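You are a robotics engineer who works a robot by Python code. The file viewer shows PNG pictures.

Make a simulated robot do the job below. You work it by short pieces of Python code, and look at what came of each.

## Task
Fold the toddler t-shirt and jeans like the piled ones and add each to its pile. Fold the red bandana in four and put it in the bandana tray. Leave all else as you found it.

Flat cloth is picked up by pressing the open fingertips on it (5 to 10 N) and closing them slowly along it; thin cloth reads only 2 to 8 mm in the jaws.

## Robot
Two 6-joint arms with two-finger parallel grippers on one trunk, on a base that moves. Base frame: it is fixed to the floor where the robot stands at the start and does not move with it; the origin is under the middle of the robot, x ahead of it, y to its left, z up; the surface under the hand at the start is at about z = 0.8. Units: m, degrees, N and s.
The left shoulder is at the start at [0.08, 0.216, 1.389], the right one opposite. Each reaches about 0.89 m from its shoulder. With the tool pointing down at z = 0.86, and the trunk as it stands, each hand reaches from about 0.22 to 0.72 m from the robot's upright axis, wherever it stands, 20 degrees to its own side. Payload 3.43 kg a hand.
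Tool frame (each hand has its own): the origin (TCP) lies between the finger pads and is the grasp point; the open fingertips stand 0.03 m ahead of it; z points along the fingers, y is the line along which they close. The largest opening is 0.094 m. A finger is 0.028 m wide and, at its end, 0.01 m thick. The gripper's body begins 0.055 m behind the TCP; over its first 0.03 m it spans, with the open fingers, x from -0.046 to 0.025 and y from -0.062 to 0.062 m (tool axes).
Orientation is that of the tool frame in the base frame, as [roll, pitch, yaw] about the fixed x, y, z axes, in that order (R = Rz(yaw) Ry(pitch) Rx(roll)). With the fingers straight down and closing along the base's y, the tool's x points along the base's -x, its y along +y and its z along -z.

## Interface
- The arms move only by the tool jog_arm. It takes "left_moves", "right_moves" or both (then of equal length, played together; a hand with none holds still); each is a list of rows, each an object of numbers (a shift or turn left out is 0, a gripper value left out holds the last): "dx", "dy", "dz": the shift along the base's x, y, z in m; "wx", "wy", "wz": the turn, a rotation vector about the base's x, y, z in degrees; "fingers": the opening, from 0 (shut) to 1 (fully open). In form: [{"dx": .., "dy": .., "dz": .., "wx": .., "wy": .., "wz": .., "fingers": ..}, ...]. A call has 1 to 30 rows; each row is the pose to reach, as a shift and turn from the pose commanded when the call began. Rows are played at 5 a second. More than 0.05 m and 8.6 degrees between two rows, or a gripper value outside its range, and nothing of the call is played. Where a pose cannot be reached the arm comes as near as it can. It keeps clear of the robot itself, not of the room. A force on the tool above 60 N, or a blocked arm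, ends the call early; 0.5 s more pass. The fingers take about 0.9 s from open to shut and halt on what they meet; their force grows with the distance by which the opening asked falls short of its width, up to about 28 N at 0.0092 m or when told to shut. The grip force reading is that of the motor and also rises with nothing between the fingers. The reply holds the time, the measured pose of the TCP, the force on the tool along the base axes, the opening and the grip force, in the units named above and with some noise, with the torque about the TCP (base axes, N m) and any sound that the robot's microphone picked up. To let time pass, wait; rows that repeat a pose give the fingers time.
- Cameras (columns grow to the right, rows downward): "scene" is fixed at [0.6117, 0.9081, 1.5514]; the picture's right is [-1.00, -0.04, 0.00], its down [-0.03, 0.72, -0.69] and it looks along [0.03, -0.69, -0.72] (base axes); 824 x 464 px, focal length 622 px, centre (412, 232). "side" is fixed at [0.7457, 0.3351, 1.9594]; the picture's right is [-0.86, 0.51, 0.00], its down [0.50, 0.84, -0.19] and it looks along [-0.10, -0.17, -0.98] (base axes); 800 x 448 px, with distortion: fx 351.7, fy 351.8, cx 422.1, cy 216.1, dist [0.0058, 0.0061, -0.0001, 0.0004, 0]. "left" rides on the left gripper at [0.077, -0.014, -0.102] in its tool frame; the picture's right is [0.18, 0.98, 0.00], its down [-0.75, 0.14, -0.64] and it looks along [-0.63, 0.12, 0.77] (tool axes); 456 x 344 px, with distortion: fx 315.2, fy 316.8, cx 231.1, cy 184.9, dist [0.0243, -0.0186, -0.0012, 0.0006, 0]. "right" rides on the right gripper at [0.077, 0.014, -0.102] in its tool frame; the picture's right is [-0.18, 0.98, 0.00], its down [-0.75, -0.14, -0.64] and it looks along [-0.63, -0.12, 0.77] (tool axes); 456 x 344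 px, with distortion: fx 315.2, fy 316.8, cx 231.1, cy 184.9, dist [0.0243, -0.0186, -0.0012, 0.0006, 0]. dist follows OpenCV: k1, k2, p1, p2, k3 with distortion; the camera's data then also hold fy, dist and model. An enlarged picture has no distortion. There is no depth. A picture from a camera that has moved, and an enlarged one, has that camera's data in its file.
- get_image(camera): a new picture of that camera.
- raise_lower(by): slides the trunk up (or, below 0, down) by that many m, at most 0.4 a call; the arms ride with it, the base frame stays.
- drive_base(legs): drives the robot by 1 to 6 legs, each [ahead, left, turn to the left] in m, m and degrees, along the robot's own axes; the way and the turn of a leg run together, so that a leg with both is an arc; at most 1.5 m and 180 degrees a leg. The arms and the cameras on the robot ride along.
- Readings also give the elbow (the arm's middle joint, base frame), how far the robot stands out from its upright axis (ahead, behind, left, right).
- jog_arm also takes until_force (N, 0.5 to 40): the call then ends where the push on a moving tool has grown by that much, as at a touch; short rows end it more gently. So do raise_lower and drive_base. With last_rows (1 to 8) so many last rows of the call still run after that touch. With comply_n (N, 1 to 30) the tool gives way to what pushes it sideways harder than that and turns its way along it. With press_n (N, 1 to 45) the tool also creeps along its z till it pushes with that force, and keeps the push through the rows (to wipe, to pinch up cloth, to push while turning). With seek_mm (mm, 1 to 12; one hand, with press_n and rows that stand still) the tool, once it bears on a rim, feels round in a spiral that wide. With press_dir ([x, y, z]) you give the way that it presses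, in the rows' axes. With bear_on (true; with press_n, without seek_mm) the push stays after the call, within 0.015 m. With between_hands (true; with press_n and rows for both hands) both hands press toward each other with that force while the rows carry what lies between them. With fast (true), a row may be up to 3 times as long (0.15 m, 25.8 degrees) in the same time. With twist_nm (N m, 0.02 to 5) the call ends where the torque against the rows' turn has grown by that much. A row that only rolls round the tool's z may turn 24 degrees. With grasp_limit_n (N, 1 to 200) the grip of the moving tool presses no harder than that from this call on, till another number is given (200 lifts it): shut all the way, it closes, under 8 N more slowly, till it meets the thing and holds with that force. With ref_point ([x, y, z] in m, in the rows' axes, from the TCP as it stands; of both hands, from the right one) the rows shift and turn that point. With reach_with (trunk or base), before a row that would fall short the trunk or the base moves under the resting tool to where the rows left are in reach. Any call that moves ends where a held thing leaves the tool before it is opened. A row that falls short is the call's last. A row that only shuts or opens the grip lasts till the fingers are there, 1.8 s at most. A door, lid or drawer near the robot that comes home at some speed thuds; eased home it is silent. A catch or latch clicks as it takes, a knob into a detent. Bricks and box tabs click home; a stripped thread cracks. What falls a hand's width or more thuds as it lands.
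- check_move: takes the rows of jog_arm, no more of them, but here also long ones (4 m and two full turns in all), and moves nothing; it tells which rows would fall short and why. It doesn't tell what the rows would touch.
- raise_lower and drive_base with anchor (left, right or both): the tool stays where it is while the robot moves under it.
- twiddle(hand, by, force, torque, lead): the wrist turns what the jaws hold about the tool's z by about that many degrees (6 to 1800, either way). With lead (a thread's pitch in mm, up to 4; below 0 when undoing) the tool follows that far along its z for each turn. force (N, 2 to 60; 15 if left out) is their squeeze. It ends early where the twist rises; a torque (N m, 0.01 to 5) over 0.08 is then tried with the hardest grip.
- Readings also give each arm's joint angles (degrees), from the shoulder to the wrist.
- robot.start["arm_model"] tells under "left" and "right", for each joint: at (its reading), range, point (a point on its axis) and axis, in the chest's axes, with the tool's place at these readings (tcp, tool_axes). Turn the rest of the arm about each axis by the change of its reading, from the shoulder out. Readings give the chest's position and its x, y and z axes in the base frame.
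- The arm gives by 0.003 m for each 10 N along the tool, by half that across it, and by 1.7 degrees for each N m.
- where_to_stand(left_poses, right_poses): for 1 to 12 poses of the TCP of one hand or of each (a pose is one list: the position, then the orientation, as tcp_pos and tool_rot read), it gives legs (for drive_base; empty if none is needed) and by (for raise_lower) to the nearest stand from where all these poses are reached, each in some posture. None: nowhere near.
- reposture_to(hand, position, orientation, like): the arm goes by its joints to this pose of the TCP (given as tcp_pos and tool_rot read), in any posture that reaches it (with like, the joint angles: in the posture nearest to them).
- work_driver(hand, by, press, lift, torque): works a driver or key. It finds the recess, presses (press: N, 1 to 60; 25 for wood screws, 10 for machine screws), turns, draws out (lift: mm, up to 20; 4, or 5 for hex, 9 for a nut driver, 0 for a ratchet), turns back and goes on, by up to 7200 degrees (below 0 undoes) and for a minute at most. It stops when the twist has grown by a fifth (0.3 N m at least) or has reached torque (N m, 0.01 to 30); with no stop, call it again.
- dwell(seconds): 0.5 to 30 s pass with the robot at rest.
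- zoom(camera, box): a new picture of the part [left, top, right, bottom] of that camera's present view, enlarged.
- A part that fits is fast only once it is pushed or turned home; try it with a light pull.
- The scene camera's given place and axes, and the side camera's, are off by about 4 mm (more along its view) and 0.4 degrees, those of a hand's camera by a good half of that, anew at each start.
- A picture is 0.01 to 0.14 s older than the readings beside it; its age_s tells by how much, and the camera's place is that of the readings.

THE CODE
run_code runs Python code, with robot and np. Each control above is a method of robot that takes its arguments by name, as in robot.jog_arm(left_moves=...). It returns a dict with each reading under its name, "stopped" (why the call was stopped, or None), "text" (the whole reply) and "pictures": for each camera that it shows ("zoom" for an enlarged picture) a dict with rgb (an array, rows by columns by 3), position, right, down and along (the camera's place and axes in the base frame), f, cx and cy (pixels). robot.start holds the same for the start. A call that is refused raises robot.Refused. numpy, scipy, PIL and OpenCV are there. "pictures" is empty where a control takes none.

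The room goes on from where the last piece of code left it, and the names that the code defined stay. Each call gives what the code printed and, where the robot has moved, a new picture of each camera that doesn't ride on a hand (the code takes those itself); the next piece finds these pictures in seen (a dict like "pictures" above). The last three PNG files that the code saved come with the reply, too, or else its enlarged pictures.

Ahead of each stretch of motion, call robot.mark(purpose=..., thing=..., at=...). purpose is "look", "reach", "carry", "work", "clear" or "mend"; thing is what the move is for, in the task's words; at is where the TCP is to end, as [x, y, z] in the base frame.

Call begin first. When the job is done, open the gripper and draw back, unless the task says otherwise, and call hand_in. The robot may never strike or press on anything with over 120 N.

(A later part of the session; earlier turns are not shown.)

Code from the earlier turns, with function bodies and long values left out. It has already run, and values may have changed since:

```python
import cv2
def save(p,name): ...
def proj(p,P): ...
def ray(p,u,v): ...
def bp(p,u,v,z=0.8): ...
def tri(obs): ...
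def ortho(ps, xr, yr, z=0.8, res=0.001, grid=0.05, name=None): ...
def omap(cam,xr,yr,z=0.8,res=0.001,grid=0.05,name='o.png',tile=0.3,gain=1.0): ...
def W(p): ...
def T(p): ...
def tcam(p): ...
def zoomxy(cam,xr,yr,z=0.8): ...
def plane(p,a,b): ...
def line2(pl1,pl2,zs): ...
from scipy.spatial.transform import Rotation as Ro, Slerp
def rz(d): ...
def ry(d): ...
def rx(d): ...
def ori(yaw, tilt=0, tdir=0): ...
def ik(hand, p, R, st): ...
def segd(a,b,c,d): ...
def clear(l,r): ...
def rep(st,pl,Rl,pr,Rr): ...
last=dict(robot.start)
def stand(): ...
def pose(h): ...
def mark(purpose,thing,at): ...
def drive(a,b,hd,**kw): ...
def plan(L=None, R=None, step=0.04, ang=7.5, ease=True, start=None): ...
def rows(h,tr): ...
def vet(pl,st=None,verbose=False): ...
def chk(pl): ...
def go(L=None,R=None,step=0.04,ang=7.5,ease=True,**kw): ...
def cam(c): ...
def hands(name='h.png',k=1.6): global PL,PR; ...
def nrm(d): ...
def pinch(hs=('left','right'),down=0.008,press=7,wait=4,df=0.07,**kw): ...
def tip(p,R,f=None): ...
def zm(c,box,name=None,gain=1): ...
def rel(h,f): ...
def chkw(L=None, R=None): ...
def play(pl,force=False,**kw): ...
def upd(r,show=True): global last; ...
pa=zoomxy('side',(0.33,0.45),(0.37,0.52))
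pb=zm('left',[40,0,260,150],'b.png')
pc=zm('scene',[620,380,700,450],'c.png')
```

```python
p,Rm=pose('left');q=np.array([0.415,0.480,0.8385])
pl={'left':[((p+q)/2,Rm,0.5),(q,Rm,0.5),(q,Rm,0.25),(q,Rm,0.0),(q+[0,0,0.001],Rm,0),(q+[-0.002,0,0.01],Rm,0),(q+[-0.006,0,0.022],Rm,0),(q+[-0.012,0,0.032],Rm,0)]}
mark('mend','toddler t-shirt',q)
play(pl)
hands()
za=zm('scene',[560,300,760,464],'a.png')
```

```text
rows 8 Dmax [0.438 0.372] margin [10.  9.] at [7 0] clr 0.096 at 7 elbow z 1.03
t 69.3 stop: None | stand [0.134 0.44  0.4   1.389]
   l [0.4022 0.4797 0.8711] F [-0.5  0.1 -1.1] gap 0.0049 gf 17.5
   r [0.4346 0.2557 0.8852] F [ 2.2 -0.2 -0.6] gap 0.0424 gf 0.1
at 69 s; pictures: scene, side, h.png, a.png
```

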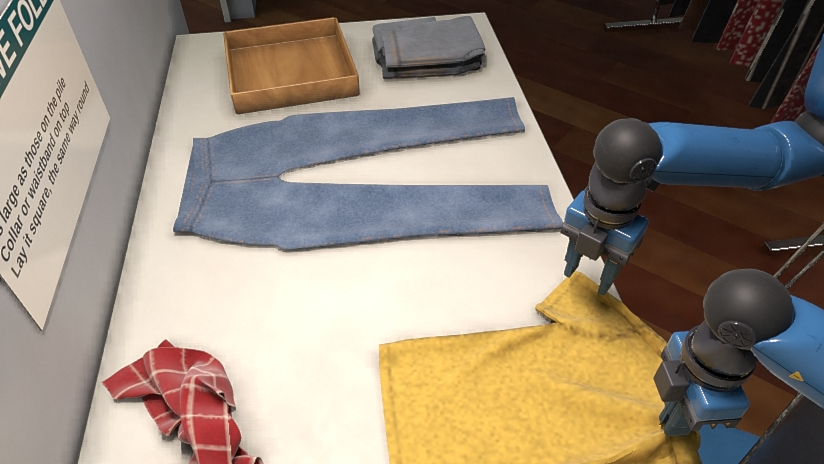

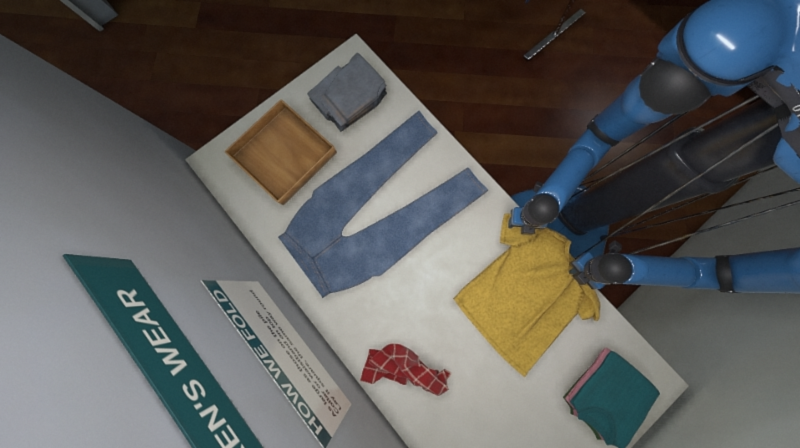

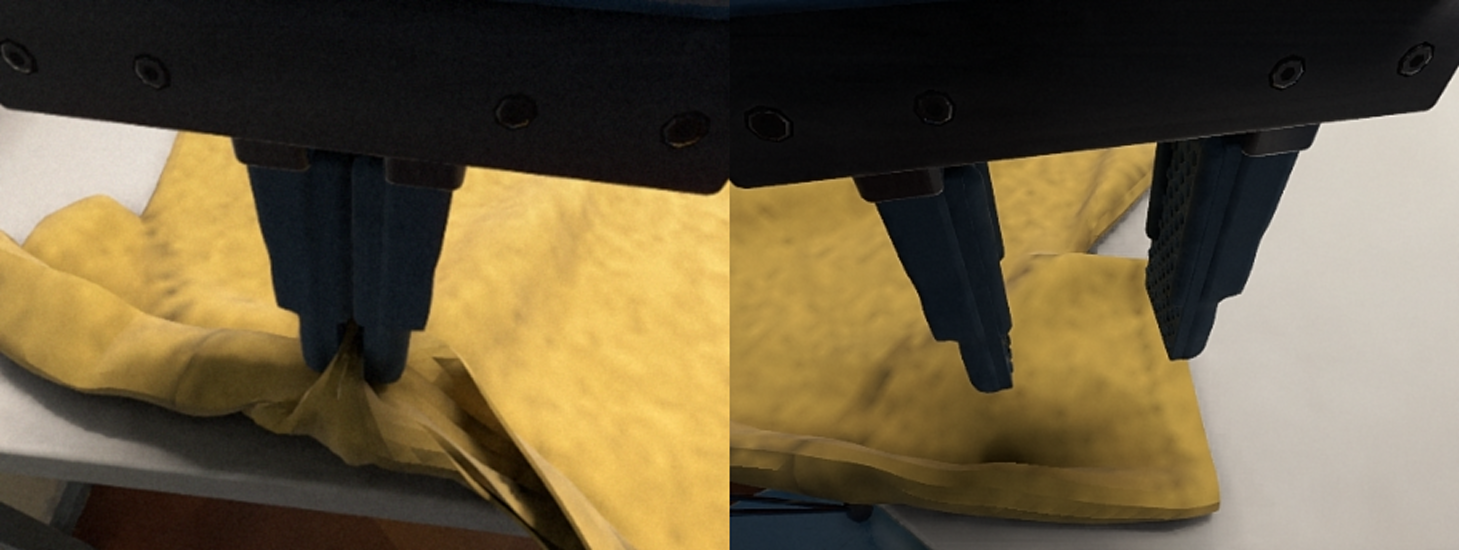

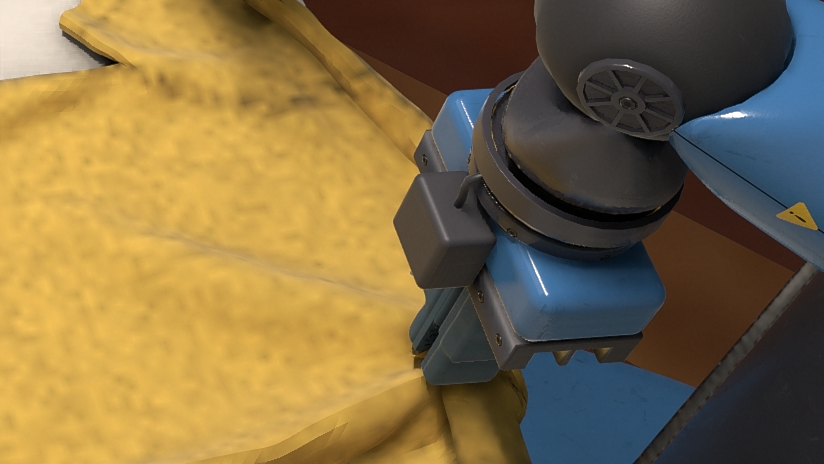

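```python
def ymask(raw):
    r,g,b=[raw[...,i].astype(int) for i in range(3)]
    return ((r-b>55)&(g-b>35)&(r>70)).astype(np.uint8)
def contour(raw,maskf,xr,yr,res,eps=0.004,k=0):
    m=cv2.morphologyEx(maskf(raw),cv2.MORPH_CLOSE,np.ones((5,5),np.uint8))
    cs=sorted(cv2.findContours(m,cv2.RETR_EXTERNAL,cv2.CHAIN_APPROX_NONE)[0],key=cv2.contourArea,reverse=True)
    c=cv2.approxPolyDP(cs[k],eps/res,True)[:,0]
    return np.stack([xr[1]-c[:,1]*res,yr[1]-c[:,0]*res],1)
def view(xr,yr,maskf=None,z=0.802,res=0.0007,cam_='side',name='o.png',gain=1.3,eps=0.004):
    raw,ps=omap(cam_,xr,yr,z=z,res=res,name=name,tile=0.3,gain=gain if cam_=='side' else 1.0)
    if maskf: print(contour(raw,maskf,xr,yr,res,eps).round(3).tolist())
    return raw
_=view((0.3,0.8),(0.15,0.72),ymask)
```

```text
[[0.737, 0.609], [0.479, 0.585], [0.48, 0.607], [0.451, 0.621], [0.453, 0.634], [0.447, 0.641], [0.433, 0.637], [0.403, 0.612], [0.384, 0.567], [0.389, 0.562], [0.388, 0.539], [0.409, 0.526], [0.408, 0.495], [0.402, 0.488], [0.407, 0.477], [0.384, 0.473], [0.381, 0.456], [0.362, 0.46], [0.36, 0.432], [0.329, 0.408], [0.357, 0.324], [0.372, 0.32], [0.387, 0.304], [0.398, 0.313], [0.408, 0.31], [0.435, 0.286], [0.421, 0.267], [0.452, 0.241], [0.434, 0.223], [0.414, 0.216], [0.43, 0.199], [0.507, 0.259], [0.489, 0.292], [0.711, 0.288], [0.745, 0.292], [0.75, 0.499]]
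at 69 s; pictures: o.png
```

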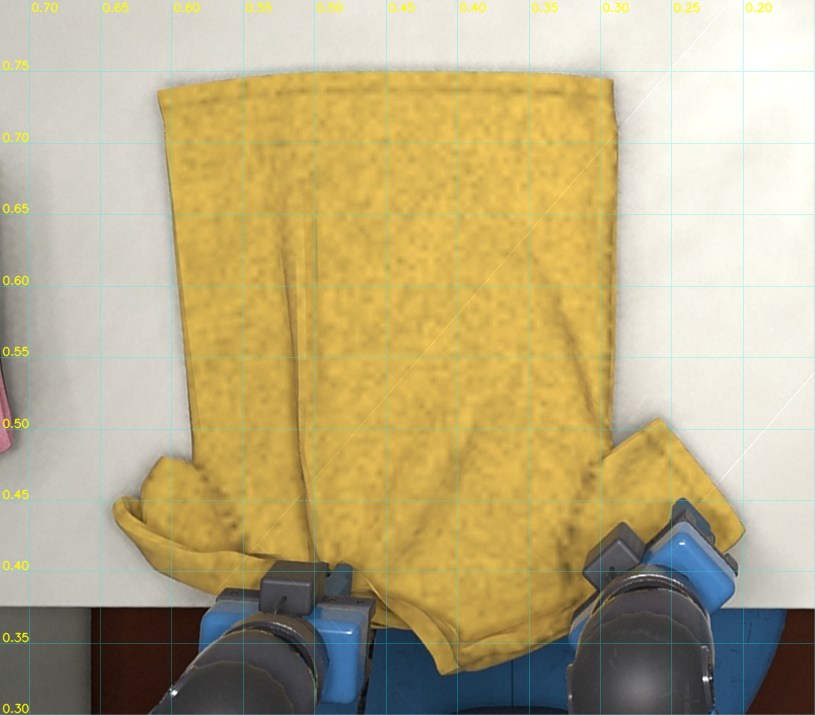

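```python
mark('mend','toddler t-shirt',[0.718,0.319,0.833])
go(None,[([0.60,0.29,0.885],ori(44),0.43),([0.712,0.317,0.865],ori(45),0.43),([0.718,0.319,0.839],ori(45),0.43)])
pinch(('right',),down=0.006,press=6,wait=1,df=0.22)
hands()
```

```text
rows 9 Dmax [0.407 0.617] margin [10.  7.] at [0 2] clr 0.095 at 0 elbow z 1.02
t 71.7 stop: None | stand [0.134 0.44  0.4   1.389]
   l [0.4026 0.4797 0.8708] F [-0.8  0.7 -1. ] gap 0.0049 gf 18.1
   r [0.7177 0.3189 0.8389] F [ 0.2 -0.1  0.9] gap 0.0393 gf 0.0
t 78.2 stop: None | stand [0.133 0.44  0.4   1.389]
   l [0.4021 0.4798 0.8709] F [-1.3  0.6 -0.7] gap 0.0049 gf 17.7
   r [0.7182 0.3191 0.8324] F [ 1.6 -0.3  5.9] gap 0.0042 gf 10.1
at 78 s; pictures: scene, side, h.png
```

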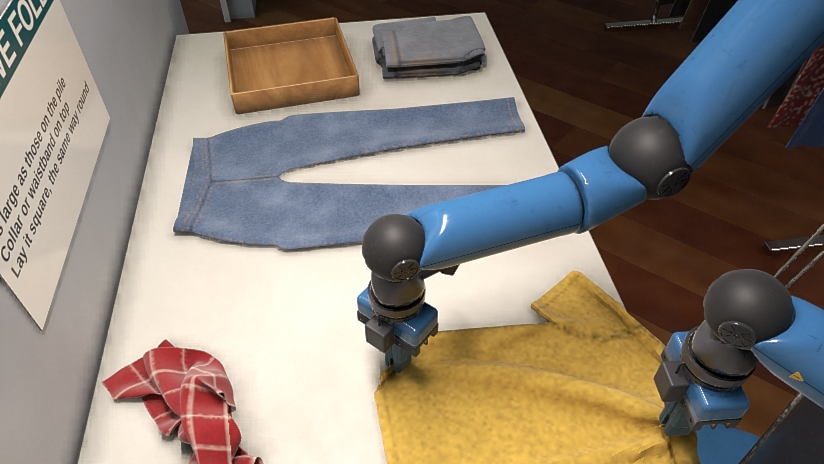

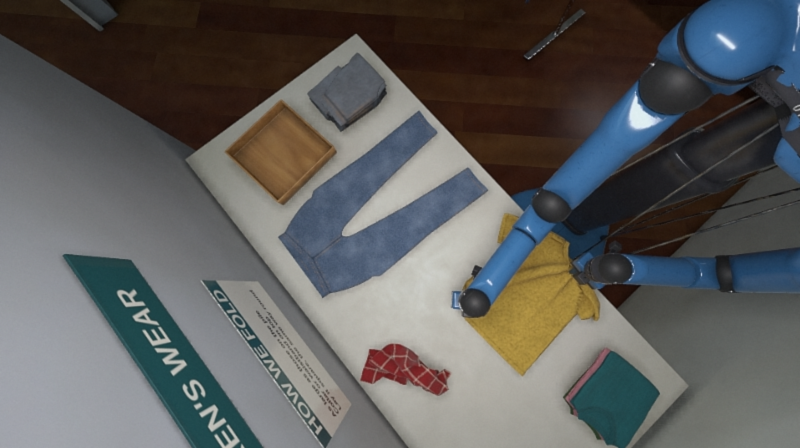

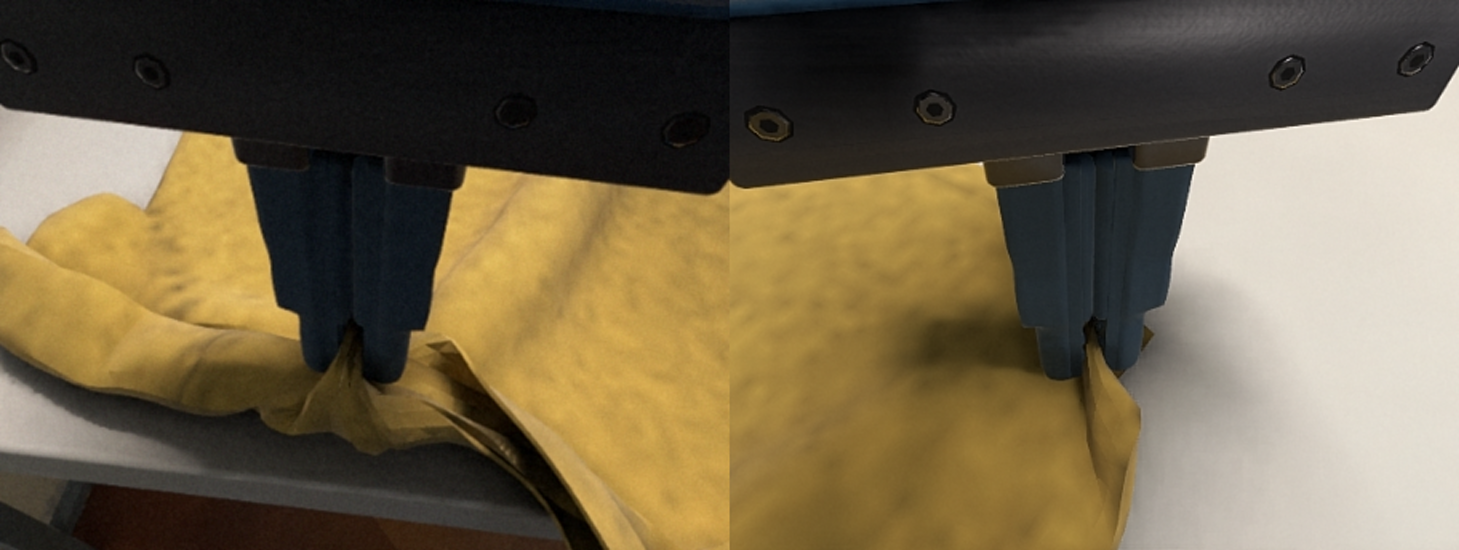

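```python
mark('mend','toddler t-shirt',[0.328,0.49,0.815])
go([([0.365,0.484,0.86],ori(-12)),([0.335,0.489,0.84],ori(-22)),([0.328,0.49,0.815],ori(-26))],
   [([0.68,0.319,0.838],None),([0.648,0.319,0.839],None),([0.635,0.319,0.838],None)],step=0.02)
p,Rm=pose('left')
pl={'left':[(p+[0,0,0.001],Rm,0.2),(p+[0,0,0.003],Rm,0.4),(p+[0,0,0.006],Rm,0.5),(p+[0,0.002,0.025],Rm,0.5),(p+[0.002,0.008,0.05],Rm,0.5),(p+[0.015,0.02,0.07],Rm,0.5),(p+[0.03,0.035,0.078],Rm,0.5)]}
play(pl)
hands()
_=view((0.25,0.8),(0.15,0.72))
```

```text
rows 7 Dmax [0.421 0.612] margin [10. 18.] at [0 6] clr 0.115 at 0 elbow z 1.03
t 80.0 stop: None | stand [0.134 0.44  0.4   1.389]
   l [0.3285 0.4902 0.8155] F [-0.4  1.3 -0.1] gap 0.0049 gf 17.5
   r [0.6344 0.3183 0.8344] F [3.7 0.2 0.6] gap 0.0041 gf 9.8
rows 7 Dmax [0.419 0.553] margin [ 9. 19.] at [6 0] clr 0.138 at 2 elbow z 1.04
left hand would fall short: row 4 (row 4: the arm would meet the robot's body; short by 0.011 m and 0.0 degrees; another posture of the arm reaches the last pose; with reach_with the robot looks for a place from which the rows are in reach)
Traceback (most recent call last):
  File "code30", line 7, in <module>
    play(pl)
    ~~~~^^^^
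  File "code20", line 10, in play
    if not force: raise RuntimeError('short')
                  ^^^^^^^^^^^^^^^^^^^^^^^^^^^
RuntimeError: short
at 80 s; pictures: scene, side
```

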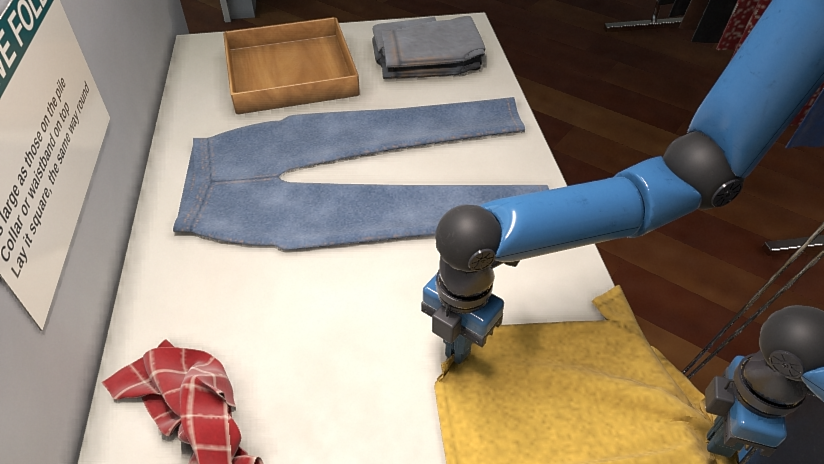

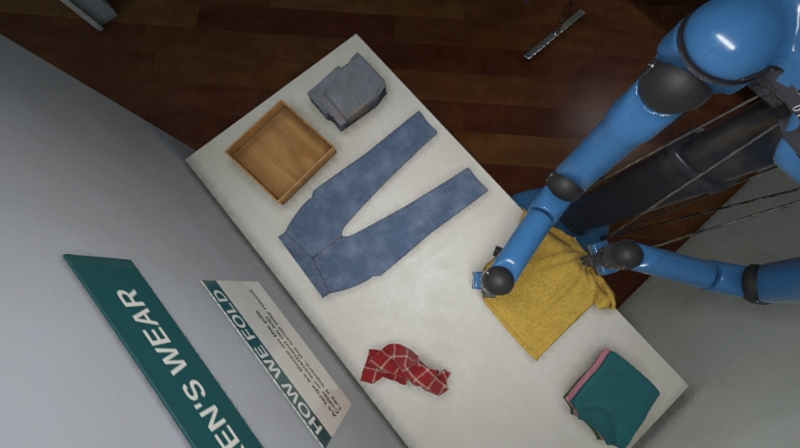

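```python
def test(pl):
    mv={h+'_moves':rows(h,t[:30]) for h,t in pl.items()};c=robot.check_move(**mv)['text'];return 'every row is in reach' in c,c
p,Rm=pose('left')
for da,db in ((0.004,0.006),(0.008,0.012),(0.012,0.02),(0.018,0.02)):
    pl={'left':[(p+[0,0,0.001],Rm,0.2),(p+[0,0,0.003],Rm,0.4),(p+[da*.3,db*.3,0.008],Rm,0.45),(p+[da,db,0.027],Rm,0.45),(p+[da*2,db*2,0.052],Rm,0.45),(p+[0.03+da,0.035+db,0.072],Rm,0.45),(p+[0.05+da,0.05+db,0.078],Rm,0.45)]}
    ok,c=test(pl);print(da,db,c[:100])
    if ok: break
mark('mend','toddler t-shirt',pl['left'][-1][0])
play(pl)
hands()
_=view((0.25,0.8),(0.15,0.72))
```

```text
0.004 0.006 every row is in reach
rows 7 Dmax [0.419 0.553] margin [ 9. 19.] at [6 0] clr 0.138 at 1 elbow z 1.04
t 82.0 stop: None | stand [0.134 0.44  0.4   1.389]
   l [0.3828 0.5466 0.8942] F [-1.4 -0.1  1.1] gap 0.0426 gf 0.1
   r [0.6349 0.3182 0.8343] F [3.4 0.1 0.4] gap 0.0041 gf 9.9
at 83 s; pictures: scene, side, h.png, o.png
```

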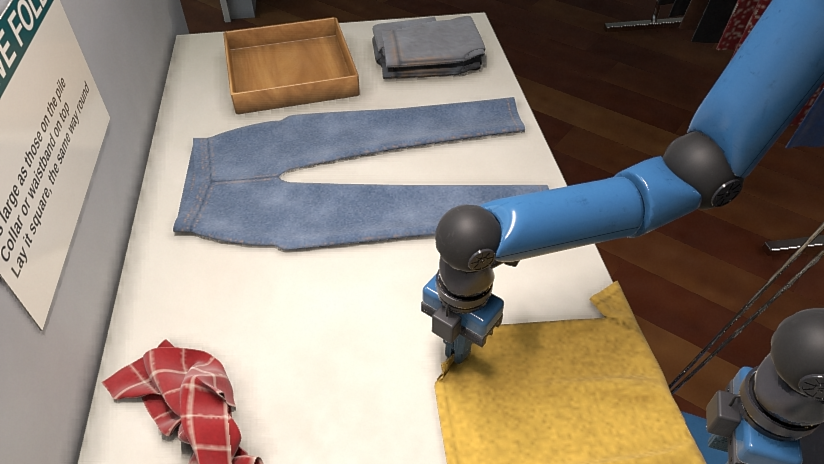

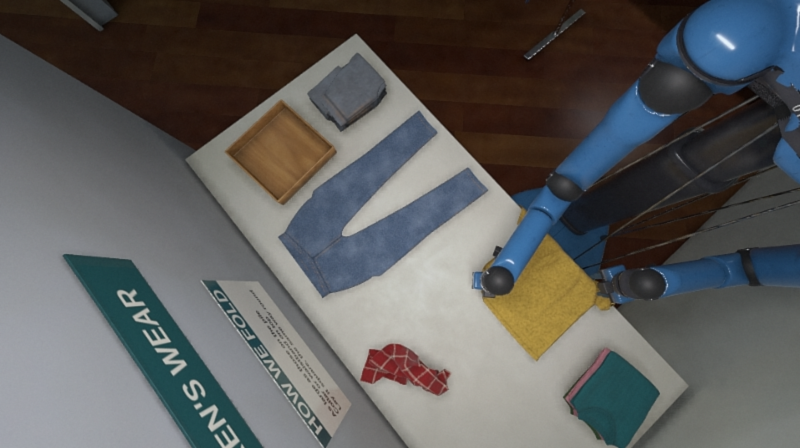

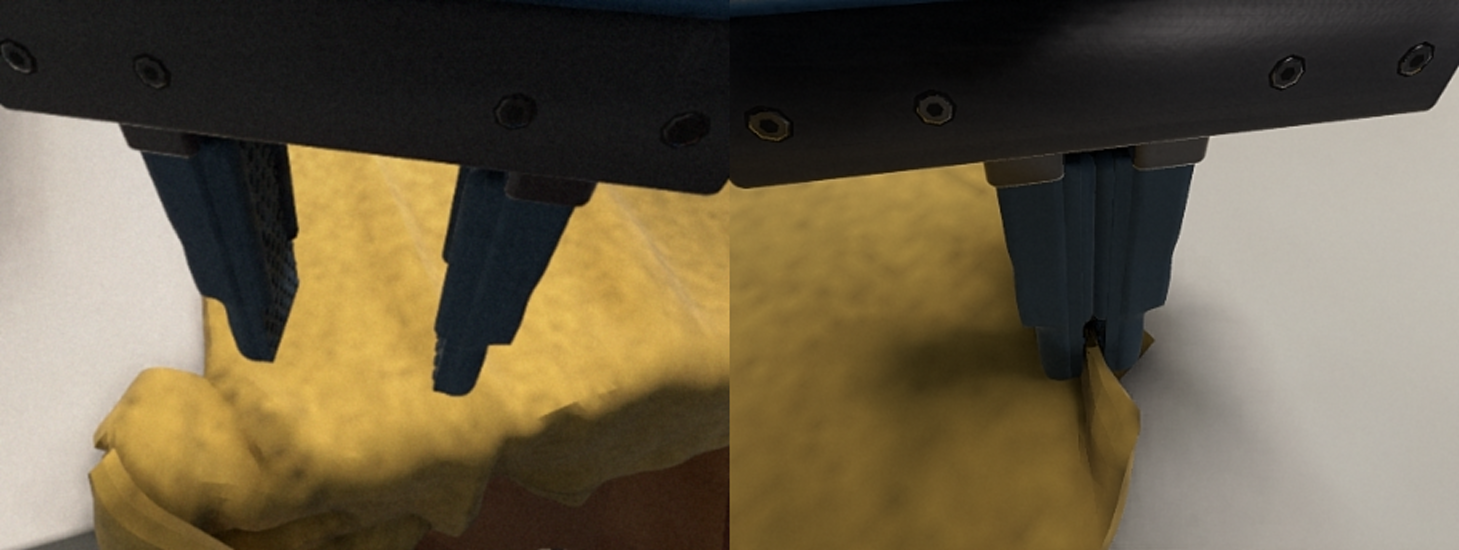

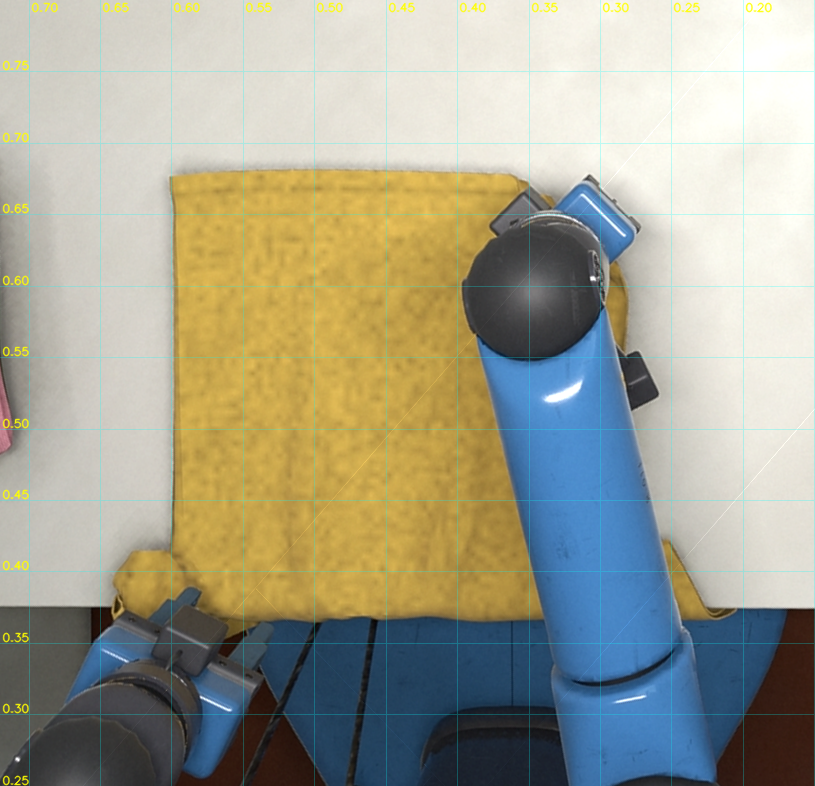

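```python
mark('reach','toddler t-shirt',[0.649,0.574,0.833])
go([([0.52,0.562,0.89],ori(-36),0.43),([0.643,0.574,0.865],ori(-45),0.43),([0.649,0.574,0.839],ori(-45),0.43)])
pinch(('left',),down=0.006,press=6,wait=1,df=0.22)
mark('work','toddler t-shirt',[0.768,0.567,0.838])
go([([0.66,0.574,0.843],None),([0.73,0.57,0.846],None),([0.770,0.567,0.838],None)],
   [([0.648,0.316,0.843],None),([0.722,0.307,0.846],None),([0.764,0.303,0.838],None)],step=0.02)
hands()
_=view((0.3,0.88),(0.13,0.73),ymask)
```

```text
rows 9 Dmax [0.562 0.553] margin [ 6. 19.] at [2 0] clr 0.140 at 8 elbow z 1.02
t 85.9 stop: None | stand [0.134 0.44  0.4   1.389]
   l [0.6496 0.5738 0.8387] F [-0.4  0.6 -0.3] gap 0.0396 gf 0.0
   r [0.6348 0.3184 0.8344] F [3.3 0.2 0.4] gap 0.0042 gf 9.6
t 92.5 stop: None | stand [0.133 0.44  0.4   1.389]
   l [0.6493 0.5733 0.8333] F [-1.3  0.   5.7] gap 0.0036 gf 5.6
   r [0.6342 0.3185 0.8346] F [3.4 0.8 0.6] gap 0.0042 gf 9.9
rows 8 Dmax [0.662 0.653] margin [19. 18.] at [0 0] clr 0.141 at 0 elbow z 1.04
t 94.6 stop: None | stand [0.134 0.44  0.4   1.389]
   l [0.7699 0.567  0.8351] F [-1.2 -1.4  2. ] gap 0.0036 gf 5.4
   r [0.765  0.3034 0.8377] F [ 1.3  1.6 -0.9] gap 0.0042 gf 9.4
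[[0.803, 0.352], [0.802, 0.484], [0.795, 0.55], [0.786, 0.555], [0.773, 0.548], [0.767, 0.553], [0.752, 0.542], [0.719, 0.576], [0.712, 0.594], [0.553, 0.598], [0.552, 0.622], [0.533, 0.636], [0.503, 0.637], [0.515, 0.643], [0.513, 0.65], [0.492, 0.653], [0.432, 0.612], [0.388, 0.519], [0.368, 0.496], [0.381, 0.47], [0.385, 0.44], [0.383, 0.419], [0.367, 0.396], [0.385, 0.374], [0.396, 0.343], [0.471, 0.346], [0.478, 0.336], [0.486, 0.344], [0.773, 0.377]]
at 95 s; pictures: scene, side, h.png, o.png
```

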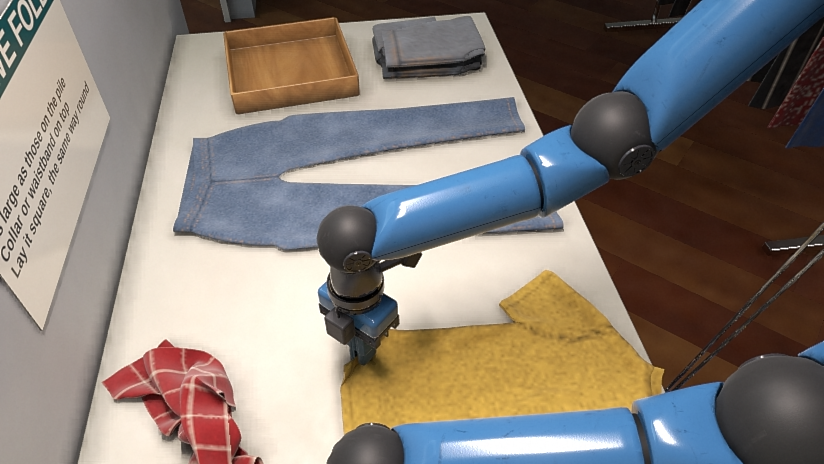

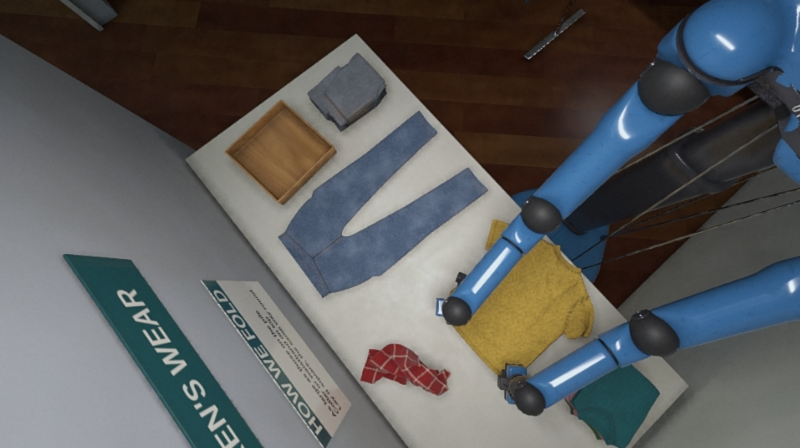

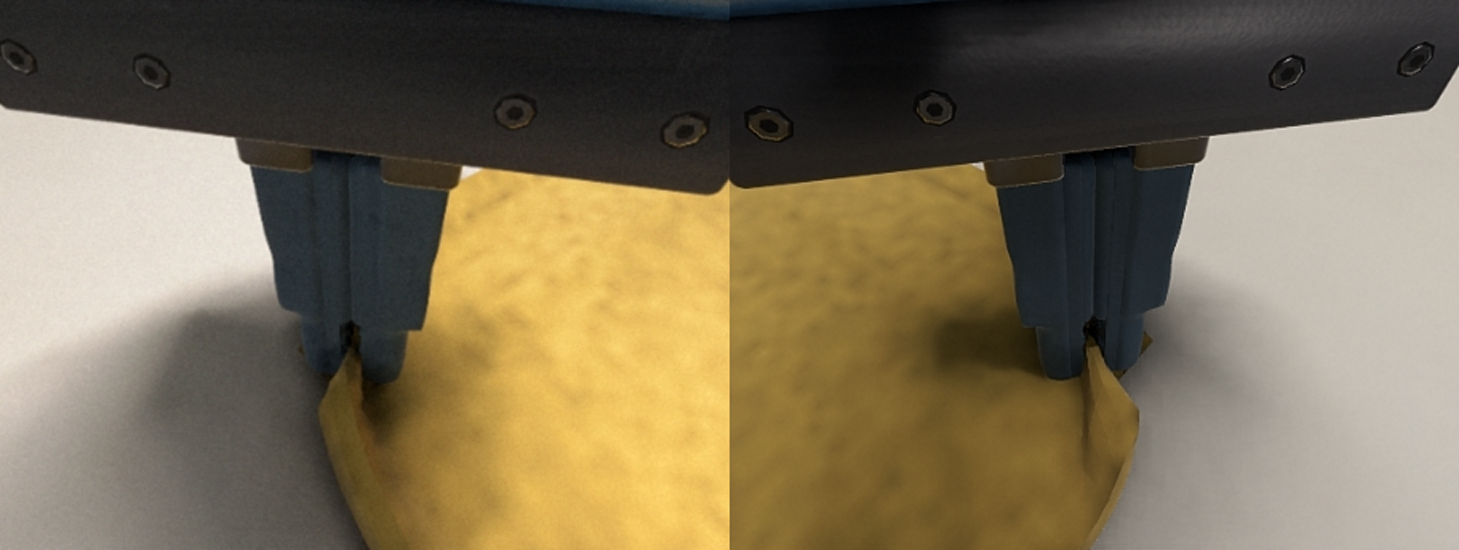

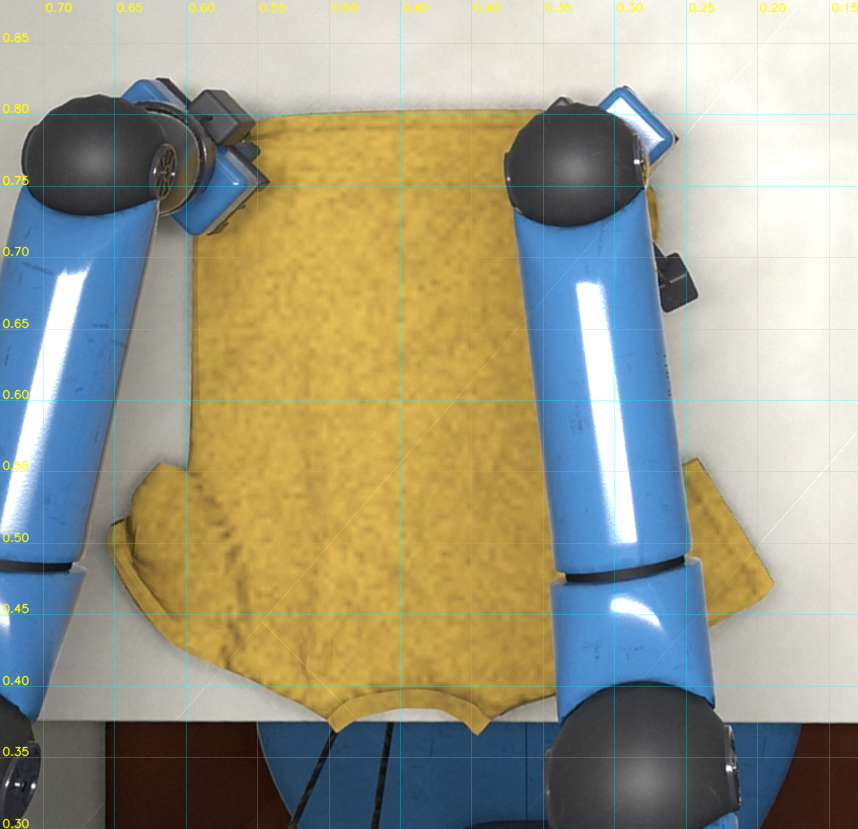

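```python
def flap(sgn,c,aN,mN,aF,mF,tN,tF,half=0.088,fw=10):
    # sgn +1: left flap. mN,mF: offsets of the held points from the middle line
    N=[];Fa=[]
    for t in (25,60,95,130,160,180):
        cs,sn=np.cos(np.radians(t)),np.sin(np.radians(t));u=t/180
        rN=mN-half;rF=mF-half
        RN=Ro.from_rotvec([0,-np.radians(fw*min(1,2*u)),0]).as_matrix()@ori(0,tN*u,90*sgn)
        N.append(tip([aN,c+sgn*(half+rN*cs+0.004*u),0.803+0.9*rN*sn+0.018*u],RN))
        Fa.append(tip([aF,c+sgn*(half+rF*cs+0.004*u),0.803+0.9*rF*sn+0.02*u],ori(0,tF*u,90*sgn)))
    return N,Fa
for st in [(0.21,0.50,0,1.389),(0.21,0.50,0,1.42),(0.21,0.46,10,1.389),(0.21,0.47,5,1.389)]:
    print(st)
    rep(st,[.49,.615,.833],ori(0),[.775,.578,.833],ori(0))
    N,Fa=flap(1,0.44,0.49,0.17,0.775,0.135,30,55)
    for n,f in zip(N,Fa): rep(st,n[0],n[1],f[0],f[1])
```

```text
(0.21, 0.5, 0, 1.389)
L [-27. -21. 118.   0. -97.  27.] D0.416 R [-31.  40.  38.  -0. -79.  31.] D0.667 clr 0.096 
L [ -35.  -20.  123.   -5. -103.   33.] D0.392 R [-28.  34.  53.   7. -84.  27.] D0.641 clr 0.085 
L [ -47.  -15.  125.  -13. -112.   43.] D0.383 R [-22.  28.  65.  17. -87.  22.] D0.613 clr 0.065 
L [ -58.   -7.  119.  -19. -119.   51.] D0.413 R [-15.  24.  70.  28. -87.  15.] D0.599 clr 0.026 BAD
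L [ -63.    2.  106.  -21. -121.   56.] D0.471 R [ -8.  22.  68.  39. -85.   6.] D0.607 clr -0.020 BAD
L [ -66.    7.   92.  -22. -119.   61.] D0.525 R [ -3.  23.  59.  49. -82.  -4.] D0.629 clr -0.046 BAD
L [ -67.   10.   84.  -22. -117.   63.] D0.556 R [ -1.  25.  49.  56. -81. -12.] D0.649 clr -0.030 BAD
(0.21, 0.5, 0, 1.42)
L [-27. -21. 112.   0. -91.  27.] D0.443 R [-31.  49.  16.  -0. -64.  31.] D0.684 clr 0.120 BAD
L [-35. -20. 118.  -5. -97.  34.] D0.418 R [-28.  36.  44.   7. -77.  26.] D0.658 clr 0.091 
L [ -47.  -16.  120.  -12. -107.   44.] D0.407 R [-22.  29.  59.  17. -81.  20.] D0.629 clr 0.064 
L [ -58.   -8.  114.  -18. -114.   53.] D0.434 R [-15.  25.  64.  28. -82.  12.] D0.617 clr 0.023 
L [ -63.    1.  101.  -20. -116.   59.] D0.492 R [ -8.  23.  60.  40. -80.   2.] D0.626 clr -0.021 BAD
L [ -66.    7.   87.  -21. -114.   63.] D0.545 R [ -3.  25.  49.  50. -78. -10.] D0.649 clr -0.023 BAD
L [ -67.   10.   78.  -21. -112.   66.] D0.577 R [ -1.  30.  36.  58. -75. -20.] D0.670 clr 0.015 
(0.21, 0.46, 10, 1.389)
L [-27. -17. 115.   0. -98.  17.] D0.430 R [-25.  35.  48.  -0. -83.  35.] D0.652 clr 0.105 
L [ -34.  -17.  120.   -5. -103.   23.] D0.404 R [-22.  29.  61.   7. -86.  32.] D0.624 clr 0.100 
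L [ -46.  -13.  123.  -13. -110.   33.] D0.389 R [-16.  24.  73.  16. -88.  26.] D0.592 clr 0.088 
L [ -59.   -7.  119.  -20. -116.   42.] D0.412 R [ -9.  19.  78.  27. -87.  20.] D0.576 clr 0.048 BAD
L [ -66.    1.  107.  -23. -119.   49.] D0.467 R [ -1.  17.  76.  39. -85.  10.] D0.581 clr -0.001 BAD
L [ -69.    6.   94.  -24. -117.   54.] D0.518 R [  4.  16.  69.  49. -82.   1.] D0.603 clr -0.033 BAD
L [ -70.    8.   86.  -25. -115.   56.] D0.549 R [  6.  18.  61.  56. -80.  -7.] D0.623 clr -0.034 BAD
(0.21, 0.47, 5, 1.389)
L [-24. -20. 117.   0. -97.  19.] D0.421 R [-29.  39.  40.  -0. -80.  34.] D0.664 clr 0.105 
L [ -32.  -19.  122.   -5. -103.   26.] D0.395 R [-26.  33.  55.   7. -84.  30.] D0.637 clr 0.096 
L [ -45.  -15.  125.  -13. -111.   36.] D0.381 R [-20.  27.  68.  17. -87.  25.] D0.606 clr 0.082 
L [ -57.   -8.  120.  -20. -117.   45.] D0.406 R [-13.  22.  74.  28. -86.  18.] D0.590 clr 0.044 BAD
L [ -64.   -0.  108.  -22. -120.   52.] D0.463 R [ -6.  20.  72.  39. -84.   9.] D0.595 clr -0.004 BAD
L [ -67.    5.   95.  -23. -118.   56.] D0.515 R [ -1.  20.  64.  49. -82.  -1.] D0.616 clr -0.034 BAD
L [ -68.    8.   87.  -24. -116.   59.] D0.546 R [  1.  21.  56.  56. -80.  -9.] D0.636 clr -0.030 BAD
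at 95 s; pictures: none, as the robot has not moved
```

```python
def flap(sgn,c,aN,mN,aF,mF,tN,tF,half=0.088,yN=(0,0),yF=(0,0),cF=None,fw=0):
    N=[];Fa=[];cF=c if cF is None else cF
    for t in (25,60,95,130,160,180):
        cs,sn=np.cos(np.radians(t)),np.sin(np.radians(t));u=t/180
        rN=mN-half;rF=mF-half
        RN=ry(-fw*min(1,2*u))@ori(yN[0]+(yN[1]-yN[0])*u,tN*u**0.7,90*sgn)
        N.append(tip([aN,c+sgn*(half+rN*cs+0.004*u),0.803+0.9*rN*sn+0.018*u],RN))
        Fa.append(tip([aF,cF+sgn*(half+rF*cs+0.004*u),0.803+0.9*rF*sn+0.015*u],ori(yF[0]+(yF[1]-yF[0])*u,tF*u,90*sgn)))
    return N,Fa
for st in [(0.21,0.52,0,1.42),(0.21,0.56,0,1.42),(0.21,0.52,-15,1.45),(0.20,0.50,-20,1.45),(0.21,0.44,0,1.45)]:
    print(st)
    rep(st,[.77,.567,.835],ori(-45),[.49,.615,.833],ori(0))
    N,Fa=flap(1,0.444,0.49,0.165,0.77,0.131,50,15,yF=(-45,0),cF=0.436)
    for n,f in zip(N,Fa): rep(st,f[0],f[1],n[0],n[1])
```

```text
(0.21, 0.52, 0, 1.42)
L [-19.  27.  56.   0. -83. -26.] D0.635 R [-57.   2.  91.  -0. -93.  57.] D0.531 clr -0.014 
L [-21.  27.  59.  -2. -87. -18.] D0.629 R [-51.  -6. 104.   8. -88.  51.] D0.477 clr 0.014 
L [-24.  29.  60.  -5. -91.  -6.] D0.627 R [-41. -14. 115.  17. -86.  42.] D0.428 clr 0.058 
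L [-27.  32.  56.  -7. -91.   6.] D0.636 R [-26. -21. 120.  29. -84.  27.] D0.406 clr 0.096 
L [-30.  37.  46.  -9. -88.  19.] D0.655 R [ -9. -24. 117.  39. -86.   8.] D0.422 clr 0.136 
L [-32.  42.  33. -11. -82.  29.] D0.673 R [  3. -24. 108.  46. -88.  -6.] D0.460 clr 0.147 
L [-33.  51.  12. -13. -72.  38.] D0.684 R [  7. -22. 101.  49. -88. -13.] D0.491 clr 0.148 BAD
(0.21, 0.56, 0, 1.42)
L [-23.  30.  50.   0. -81. -22.] D0.647 R [-54.  -3.  96.  -0. -93.  54.] D0.509 clr 0.006 
L [-25.  31.  53.  -2. -85. -14.] D0.642 R [-46. -11. 109.   9. -89.  46.] D0.458 clr 0.034 
L [-27.  33.  53.  -4. -88.  -2.] D0.641 R [-34. -18. 119.  19. -87.  35.] D0.413 clr 0.076 
L [-31.  37.  47.  -7. -88.  10.] D0.653 R [-16. -24. 122.  31. -88.  18.] D0.398 clr 0.116 
L [-34.  44.  33.  -9. -83.  23.] D0.673 R [  3. -25. 117.  40. -93.  -1.] D0.421 clr 0.145 
L [-36.  53.  12. -11. -73.  35.] D0.692 R [ 14. -23. 108.  45. -96. -14.] D0.463 clr 0.147 BAD
L [-36.  52.  12. -13. -74.  41.] D0.703 R [ 18. -21. 100.  47. -96. -20.] D0.495 clr 0.148 BAD
(0.21, 0.52, -15, 1.45)
L [ -3.  16.  67.   0. -83. -27.] D0.609 R [-66.  10.  75.  -0. -85.  51.] D0.584 clr -0.018 
L [ -5.  17.  70.  -2. -87. -19.] D0.601 R [-60.   2.  90.   9. -83.  45.] D0.532 clr 0.010 
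L [ -8.  18.  71.  -5. -91.  -7.] D0.596 R [-51.  -6. 102.  19. -83.  36.] D0.485 clr 0.055 
L [-12.  21.  69.  -7. -93.   6.] D0.604 R [-38. -12. 107.  29. -83.  23.] D0.464 clr 0.091 
L [-16.  24.  62.  -9. -91.  18.] D0.622 R [-25. -14. 104.  39. -83.   7.] D0.479 clr 0.128 
L [-18.  28.  53. -11. -88.  29.] D0.641 R [-16. -14.  95.  46. -84.  -6.] D0.514 clr 0.147 
L [-19.  30.  47. -12. -85.  36.] D0.653 R [-12. -12.  87.  50. -83. -13.] D0.544 clr 0.148 
(0.2, 0.5, -20, 1.45)
L [  6.  14.  71.   0. -85. -31.] D0.598 R [-70.  17.  66.  -0. -83.  50.] D0.610 clr -0.030 
L [  4.  14.  74.  -2. -88. -23.] D0.589 R [-64.   8.  83.   9. -82.  44.] D0.558 clr -0.008 
L [  1.  15.  76.  -5. -92. -11.] D0.583 R [-56.  -0.  96.  19. -83.  36.] D0.510 clr 0.039 
L [ -4.  17.  74.  -7. -94.   2.] D0.589 R [-45.  -6. 102.  29. -82.  24.] D0.487 clr 0.076 
L [ -8.  20.  68. -10. -93.  15.] D0.606 R [-33.  -9.  99.  39. -82.  10.] D0.498 clr 0.114 
L [-10.  23.  61. -12. -90.  26.] D0.624 R [-25.  -9.  91.  47. -81.  -2.] D0.530 clr 0.147 
L [-11.  24.  56. -13. -88.  32.] D0.636 R [-22.  -7.  83.  51. -80. -10.] D0.558 clr 0.148 
(0.21, 0.44, 0, 1.45)
L [-10.  24.  55.   0. -79. -35.] D0.638 R [-63.  15.  69.  -0. -84.  63.] D0.602 clr -0.010 
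L [-12.  24.  59.  -2. -83. -27.] D0.629 R [-59.   4.  87.   7. -81.  58.] D0.544 clr -0.011 
L [-15.  24.  62.  -5. -87. -15.] D0.622 R [-52.  -5. 102.  14. -78.  51.] D0.488 clr 0.029 
L [-19.  26.  60.  -7. -89.  -2.] D0.627 R [-42. -14. 109.  24. -74.  39.] D0.456 clr 0.078 
L [-23.  29.  53. -10. -87.  11.] D0.642 R [-29. -20. 108.  36. -71.  22.] D0.461 clr 0.119 
L [-25.  33.  44. -12. -83.  22.] D0.659 R [-19. -21. 101.  47. -69.   6.] D0.492 clr 0.147 
L [-26.  36.  36. -14. -79.  29.] D0.669 R [-15. -20.  93.  53. -68.  -3.] D0.521 clr 0.148
at 95 s; pictures: none, as the robot has not moved
```

```python
best=[]
for b in (0.50,0.53,0.56,0.58):
  for hd in (-20,-10,0,10):
    for cz in (1.389,1.42,1.45,1.48):
      for a in (0.19,0.21):
        st=(a,b,hd,cz)
        N,Fa=flap(1,0.444,0.485,0.165,0.77,0.131,45,0,yF=(-45,-10),cF=0.436)
        seq=[(([.77,.567,.835],ori(-45)),([.485,.613,.833],ori(0)))]+list(zip(Fa,N))
        ks=[(ik('left',f[0],f[1],st),ik('right',n[0],n[1],st)) for f,n in seq]
        D=max(max(l['D'],r['D']) for l,r in ks);mg=min(min(l['mg'],r['mg']) for l,r in ks)
        if D<0.675 and mg>2: best.append((round(min(clear(l,r) for l,r in ks[:2]),3),round(D,3),st))
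for b in sorted(best,reverse=True)[:12]: print(b)
print(last['stands out'])
```

```text
(np.float64(0.04), np.float64(0.674), (0.21, 0.56, -10, 1.48))
(np.float64(0.033), np.float64(0.664), (0.19, 0.58, -20, 1.48))
(np.float64(0.028), np.float64(0.652), (0.21, 0.58, -20, 1.48))
(np.float64(0.027), np.float64(0.662), (0.21, 0.53, -10, 1.48))
(np.float64(0.025), np.float64(0.666), (0.19, 0.5, -10, 1.48))
(np.float64(0.024), np.float64(0.656), (0.19, 0.56, -20, 1.48))
(np.float64(0.023), np.float64(0.664), (0.21, 0.58, -10, 1.45))
(np.float64(0.02), np.float64(0.669), (0.19, 0.56, -10, 1.45))
(np.float64(0.019), np.float64(0.644), (0.21, 0.56, -20, 1.48))
(np.float64(0.015), np.float64(0.652), (0.21, 0.5, -10, 1.48))
(np.float64(0.012), np.float64(0.655), (0.21, 0.56, -10, 1.45))
(np.float64(0.012), np.float64(0.646), (0.19, 0.53, -20, 1.48))
[0.69, 0.39, 0.34, 0.34]
at 95 s; pictures: none, as the robot has not moved
```

```python
def unpinch(h,dirv,f=0.42,n=4,z=None):
    p,Rm=pose(h);dirv=np.asarray(dirv,float)/np.linalg.norm(dirv);o=[]
    q=p.copy()
    if z is not None: q[2]=z
    for i in range(1,n+1): o.append((q+dirv*0.045*f*i/n,Rm,f*i/n+0.03))
    o.append((o[-1][0]+[0,0,0.004],Rm,o[-1][2]))
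    return o
def chain(pl0,L=None,R=None,**kw):
    pl=plan(L,R,start={h:pl0[h][-1] for h in pl0},**kw)
    return {h:pl0[h]+pl[h] for h in pl0}
pl0={'left':unpinch('left',[1,1,0],z=0.836),'right':unpinch('right',[1,-1,0],z=0.836)}
off=np.array([0.075,0.06,0])
pl=chain(pl0,[([0.775,0.58,0.868],ori(-42),0.42),([0.60,0.585,0.89],ori(-20),0.4),(np.array([0.485,0.615,0.885])-off,ori(0),0.38)],
             [([0.772,0.295,0.868],ori(42),0.42),([0.725,0.39,0.885],ori(0),0.4),(np.array([0.765,0.565,0.885])-off,ori(-45),0.38)])
mark('reach','toddler t-shirt',[0.485,0.615,0.885])
play(pl)
drive(0.21,0.50,0)
hands()
_=view((0.3,0.88),(0.13,0.73),ymask)
```

```text
rows 19 Dmax [0.672 0.665] margin [ 6. 19.] at [14 12] clr 0.084 at 14 elbow z 1.02
t 98.8 stop: None | stand [0.134 0.44  0.4   1.389]
   l [0.4095 0.5555 0.8852] F [-0.6  0.2  0. ] gap 0.0365 gf 0.1
   r [0.6893 0.5054 0.8848] F [ 2.3 -0.5 -0.2] gap 0.0358 gf 0.1
t 100.7 stop: None | stand [0.212 0.5   0.    1.389]
   l [0.4886 0.6137 0.8847] F [ 0.5  0.4 -0.4] gap 0.0365 gf 0.1
   r [0.7677 0.5609 0.8846] F [ 0.8  0.9 -0.6] gap 0.0358 gf 0.0
[[0.81, 0.575], [0.791, 0.563], [0.776, 0.576], [0.767, 0.568], [0.767, 0.552], [0.758, 0.546], [0.723, 0.582], [0.712, 0.586], [0.566, 0.497], [0.546, 0.493], [0.546, 0.48], [0.452, 0.439], [0.443, 0.423], [0.425, 0.409], [0.381, 0.402], [0.403, 0.367], [0.442, 0.266], [0.487, 0.195], [0.501, 0.198], [0.576, 0.249], [0.562, 0.286], [0.763, 0.286], [0.776, 0.293], [0.804, 0.289], [0.813, 0.336], [0.816, 0.424]]
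at 101 s; pictures: scene, side, h.png, o.png
```

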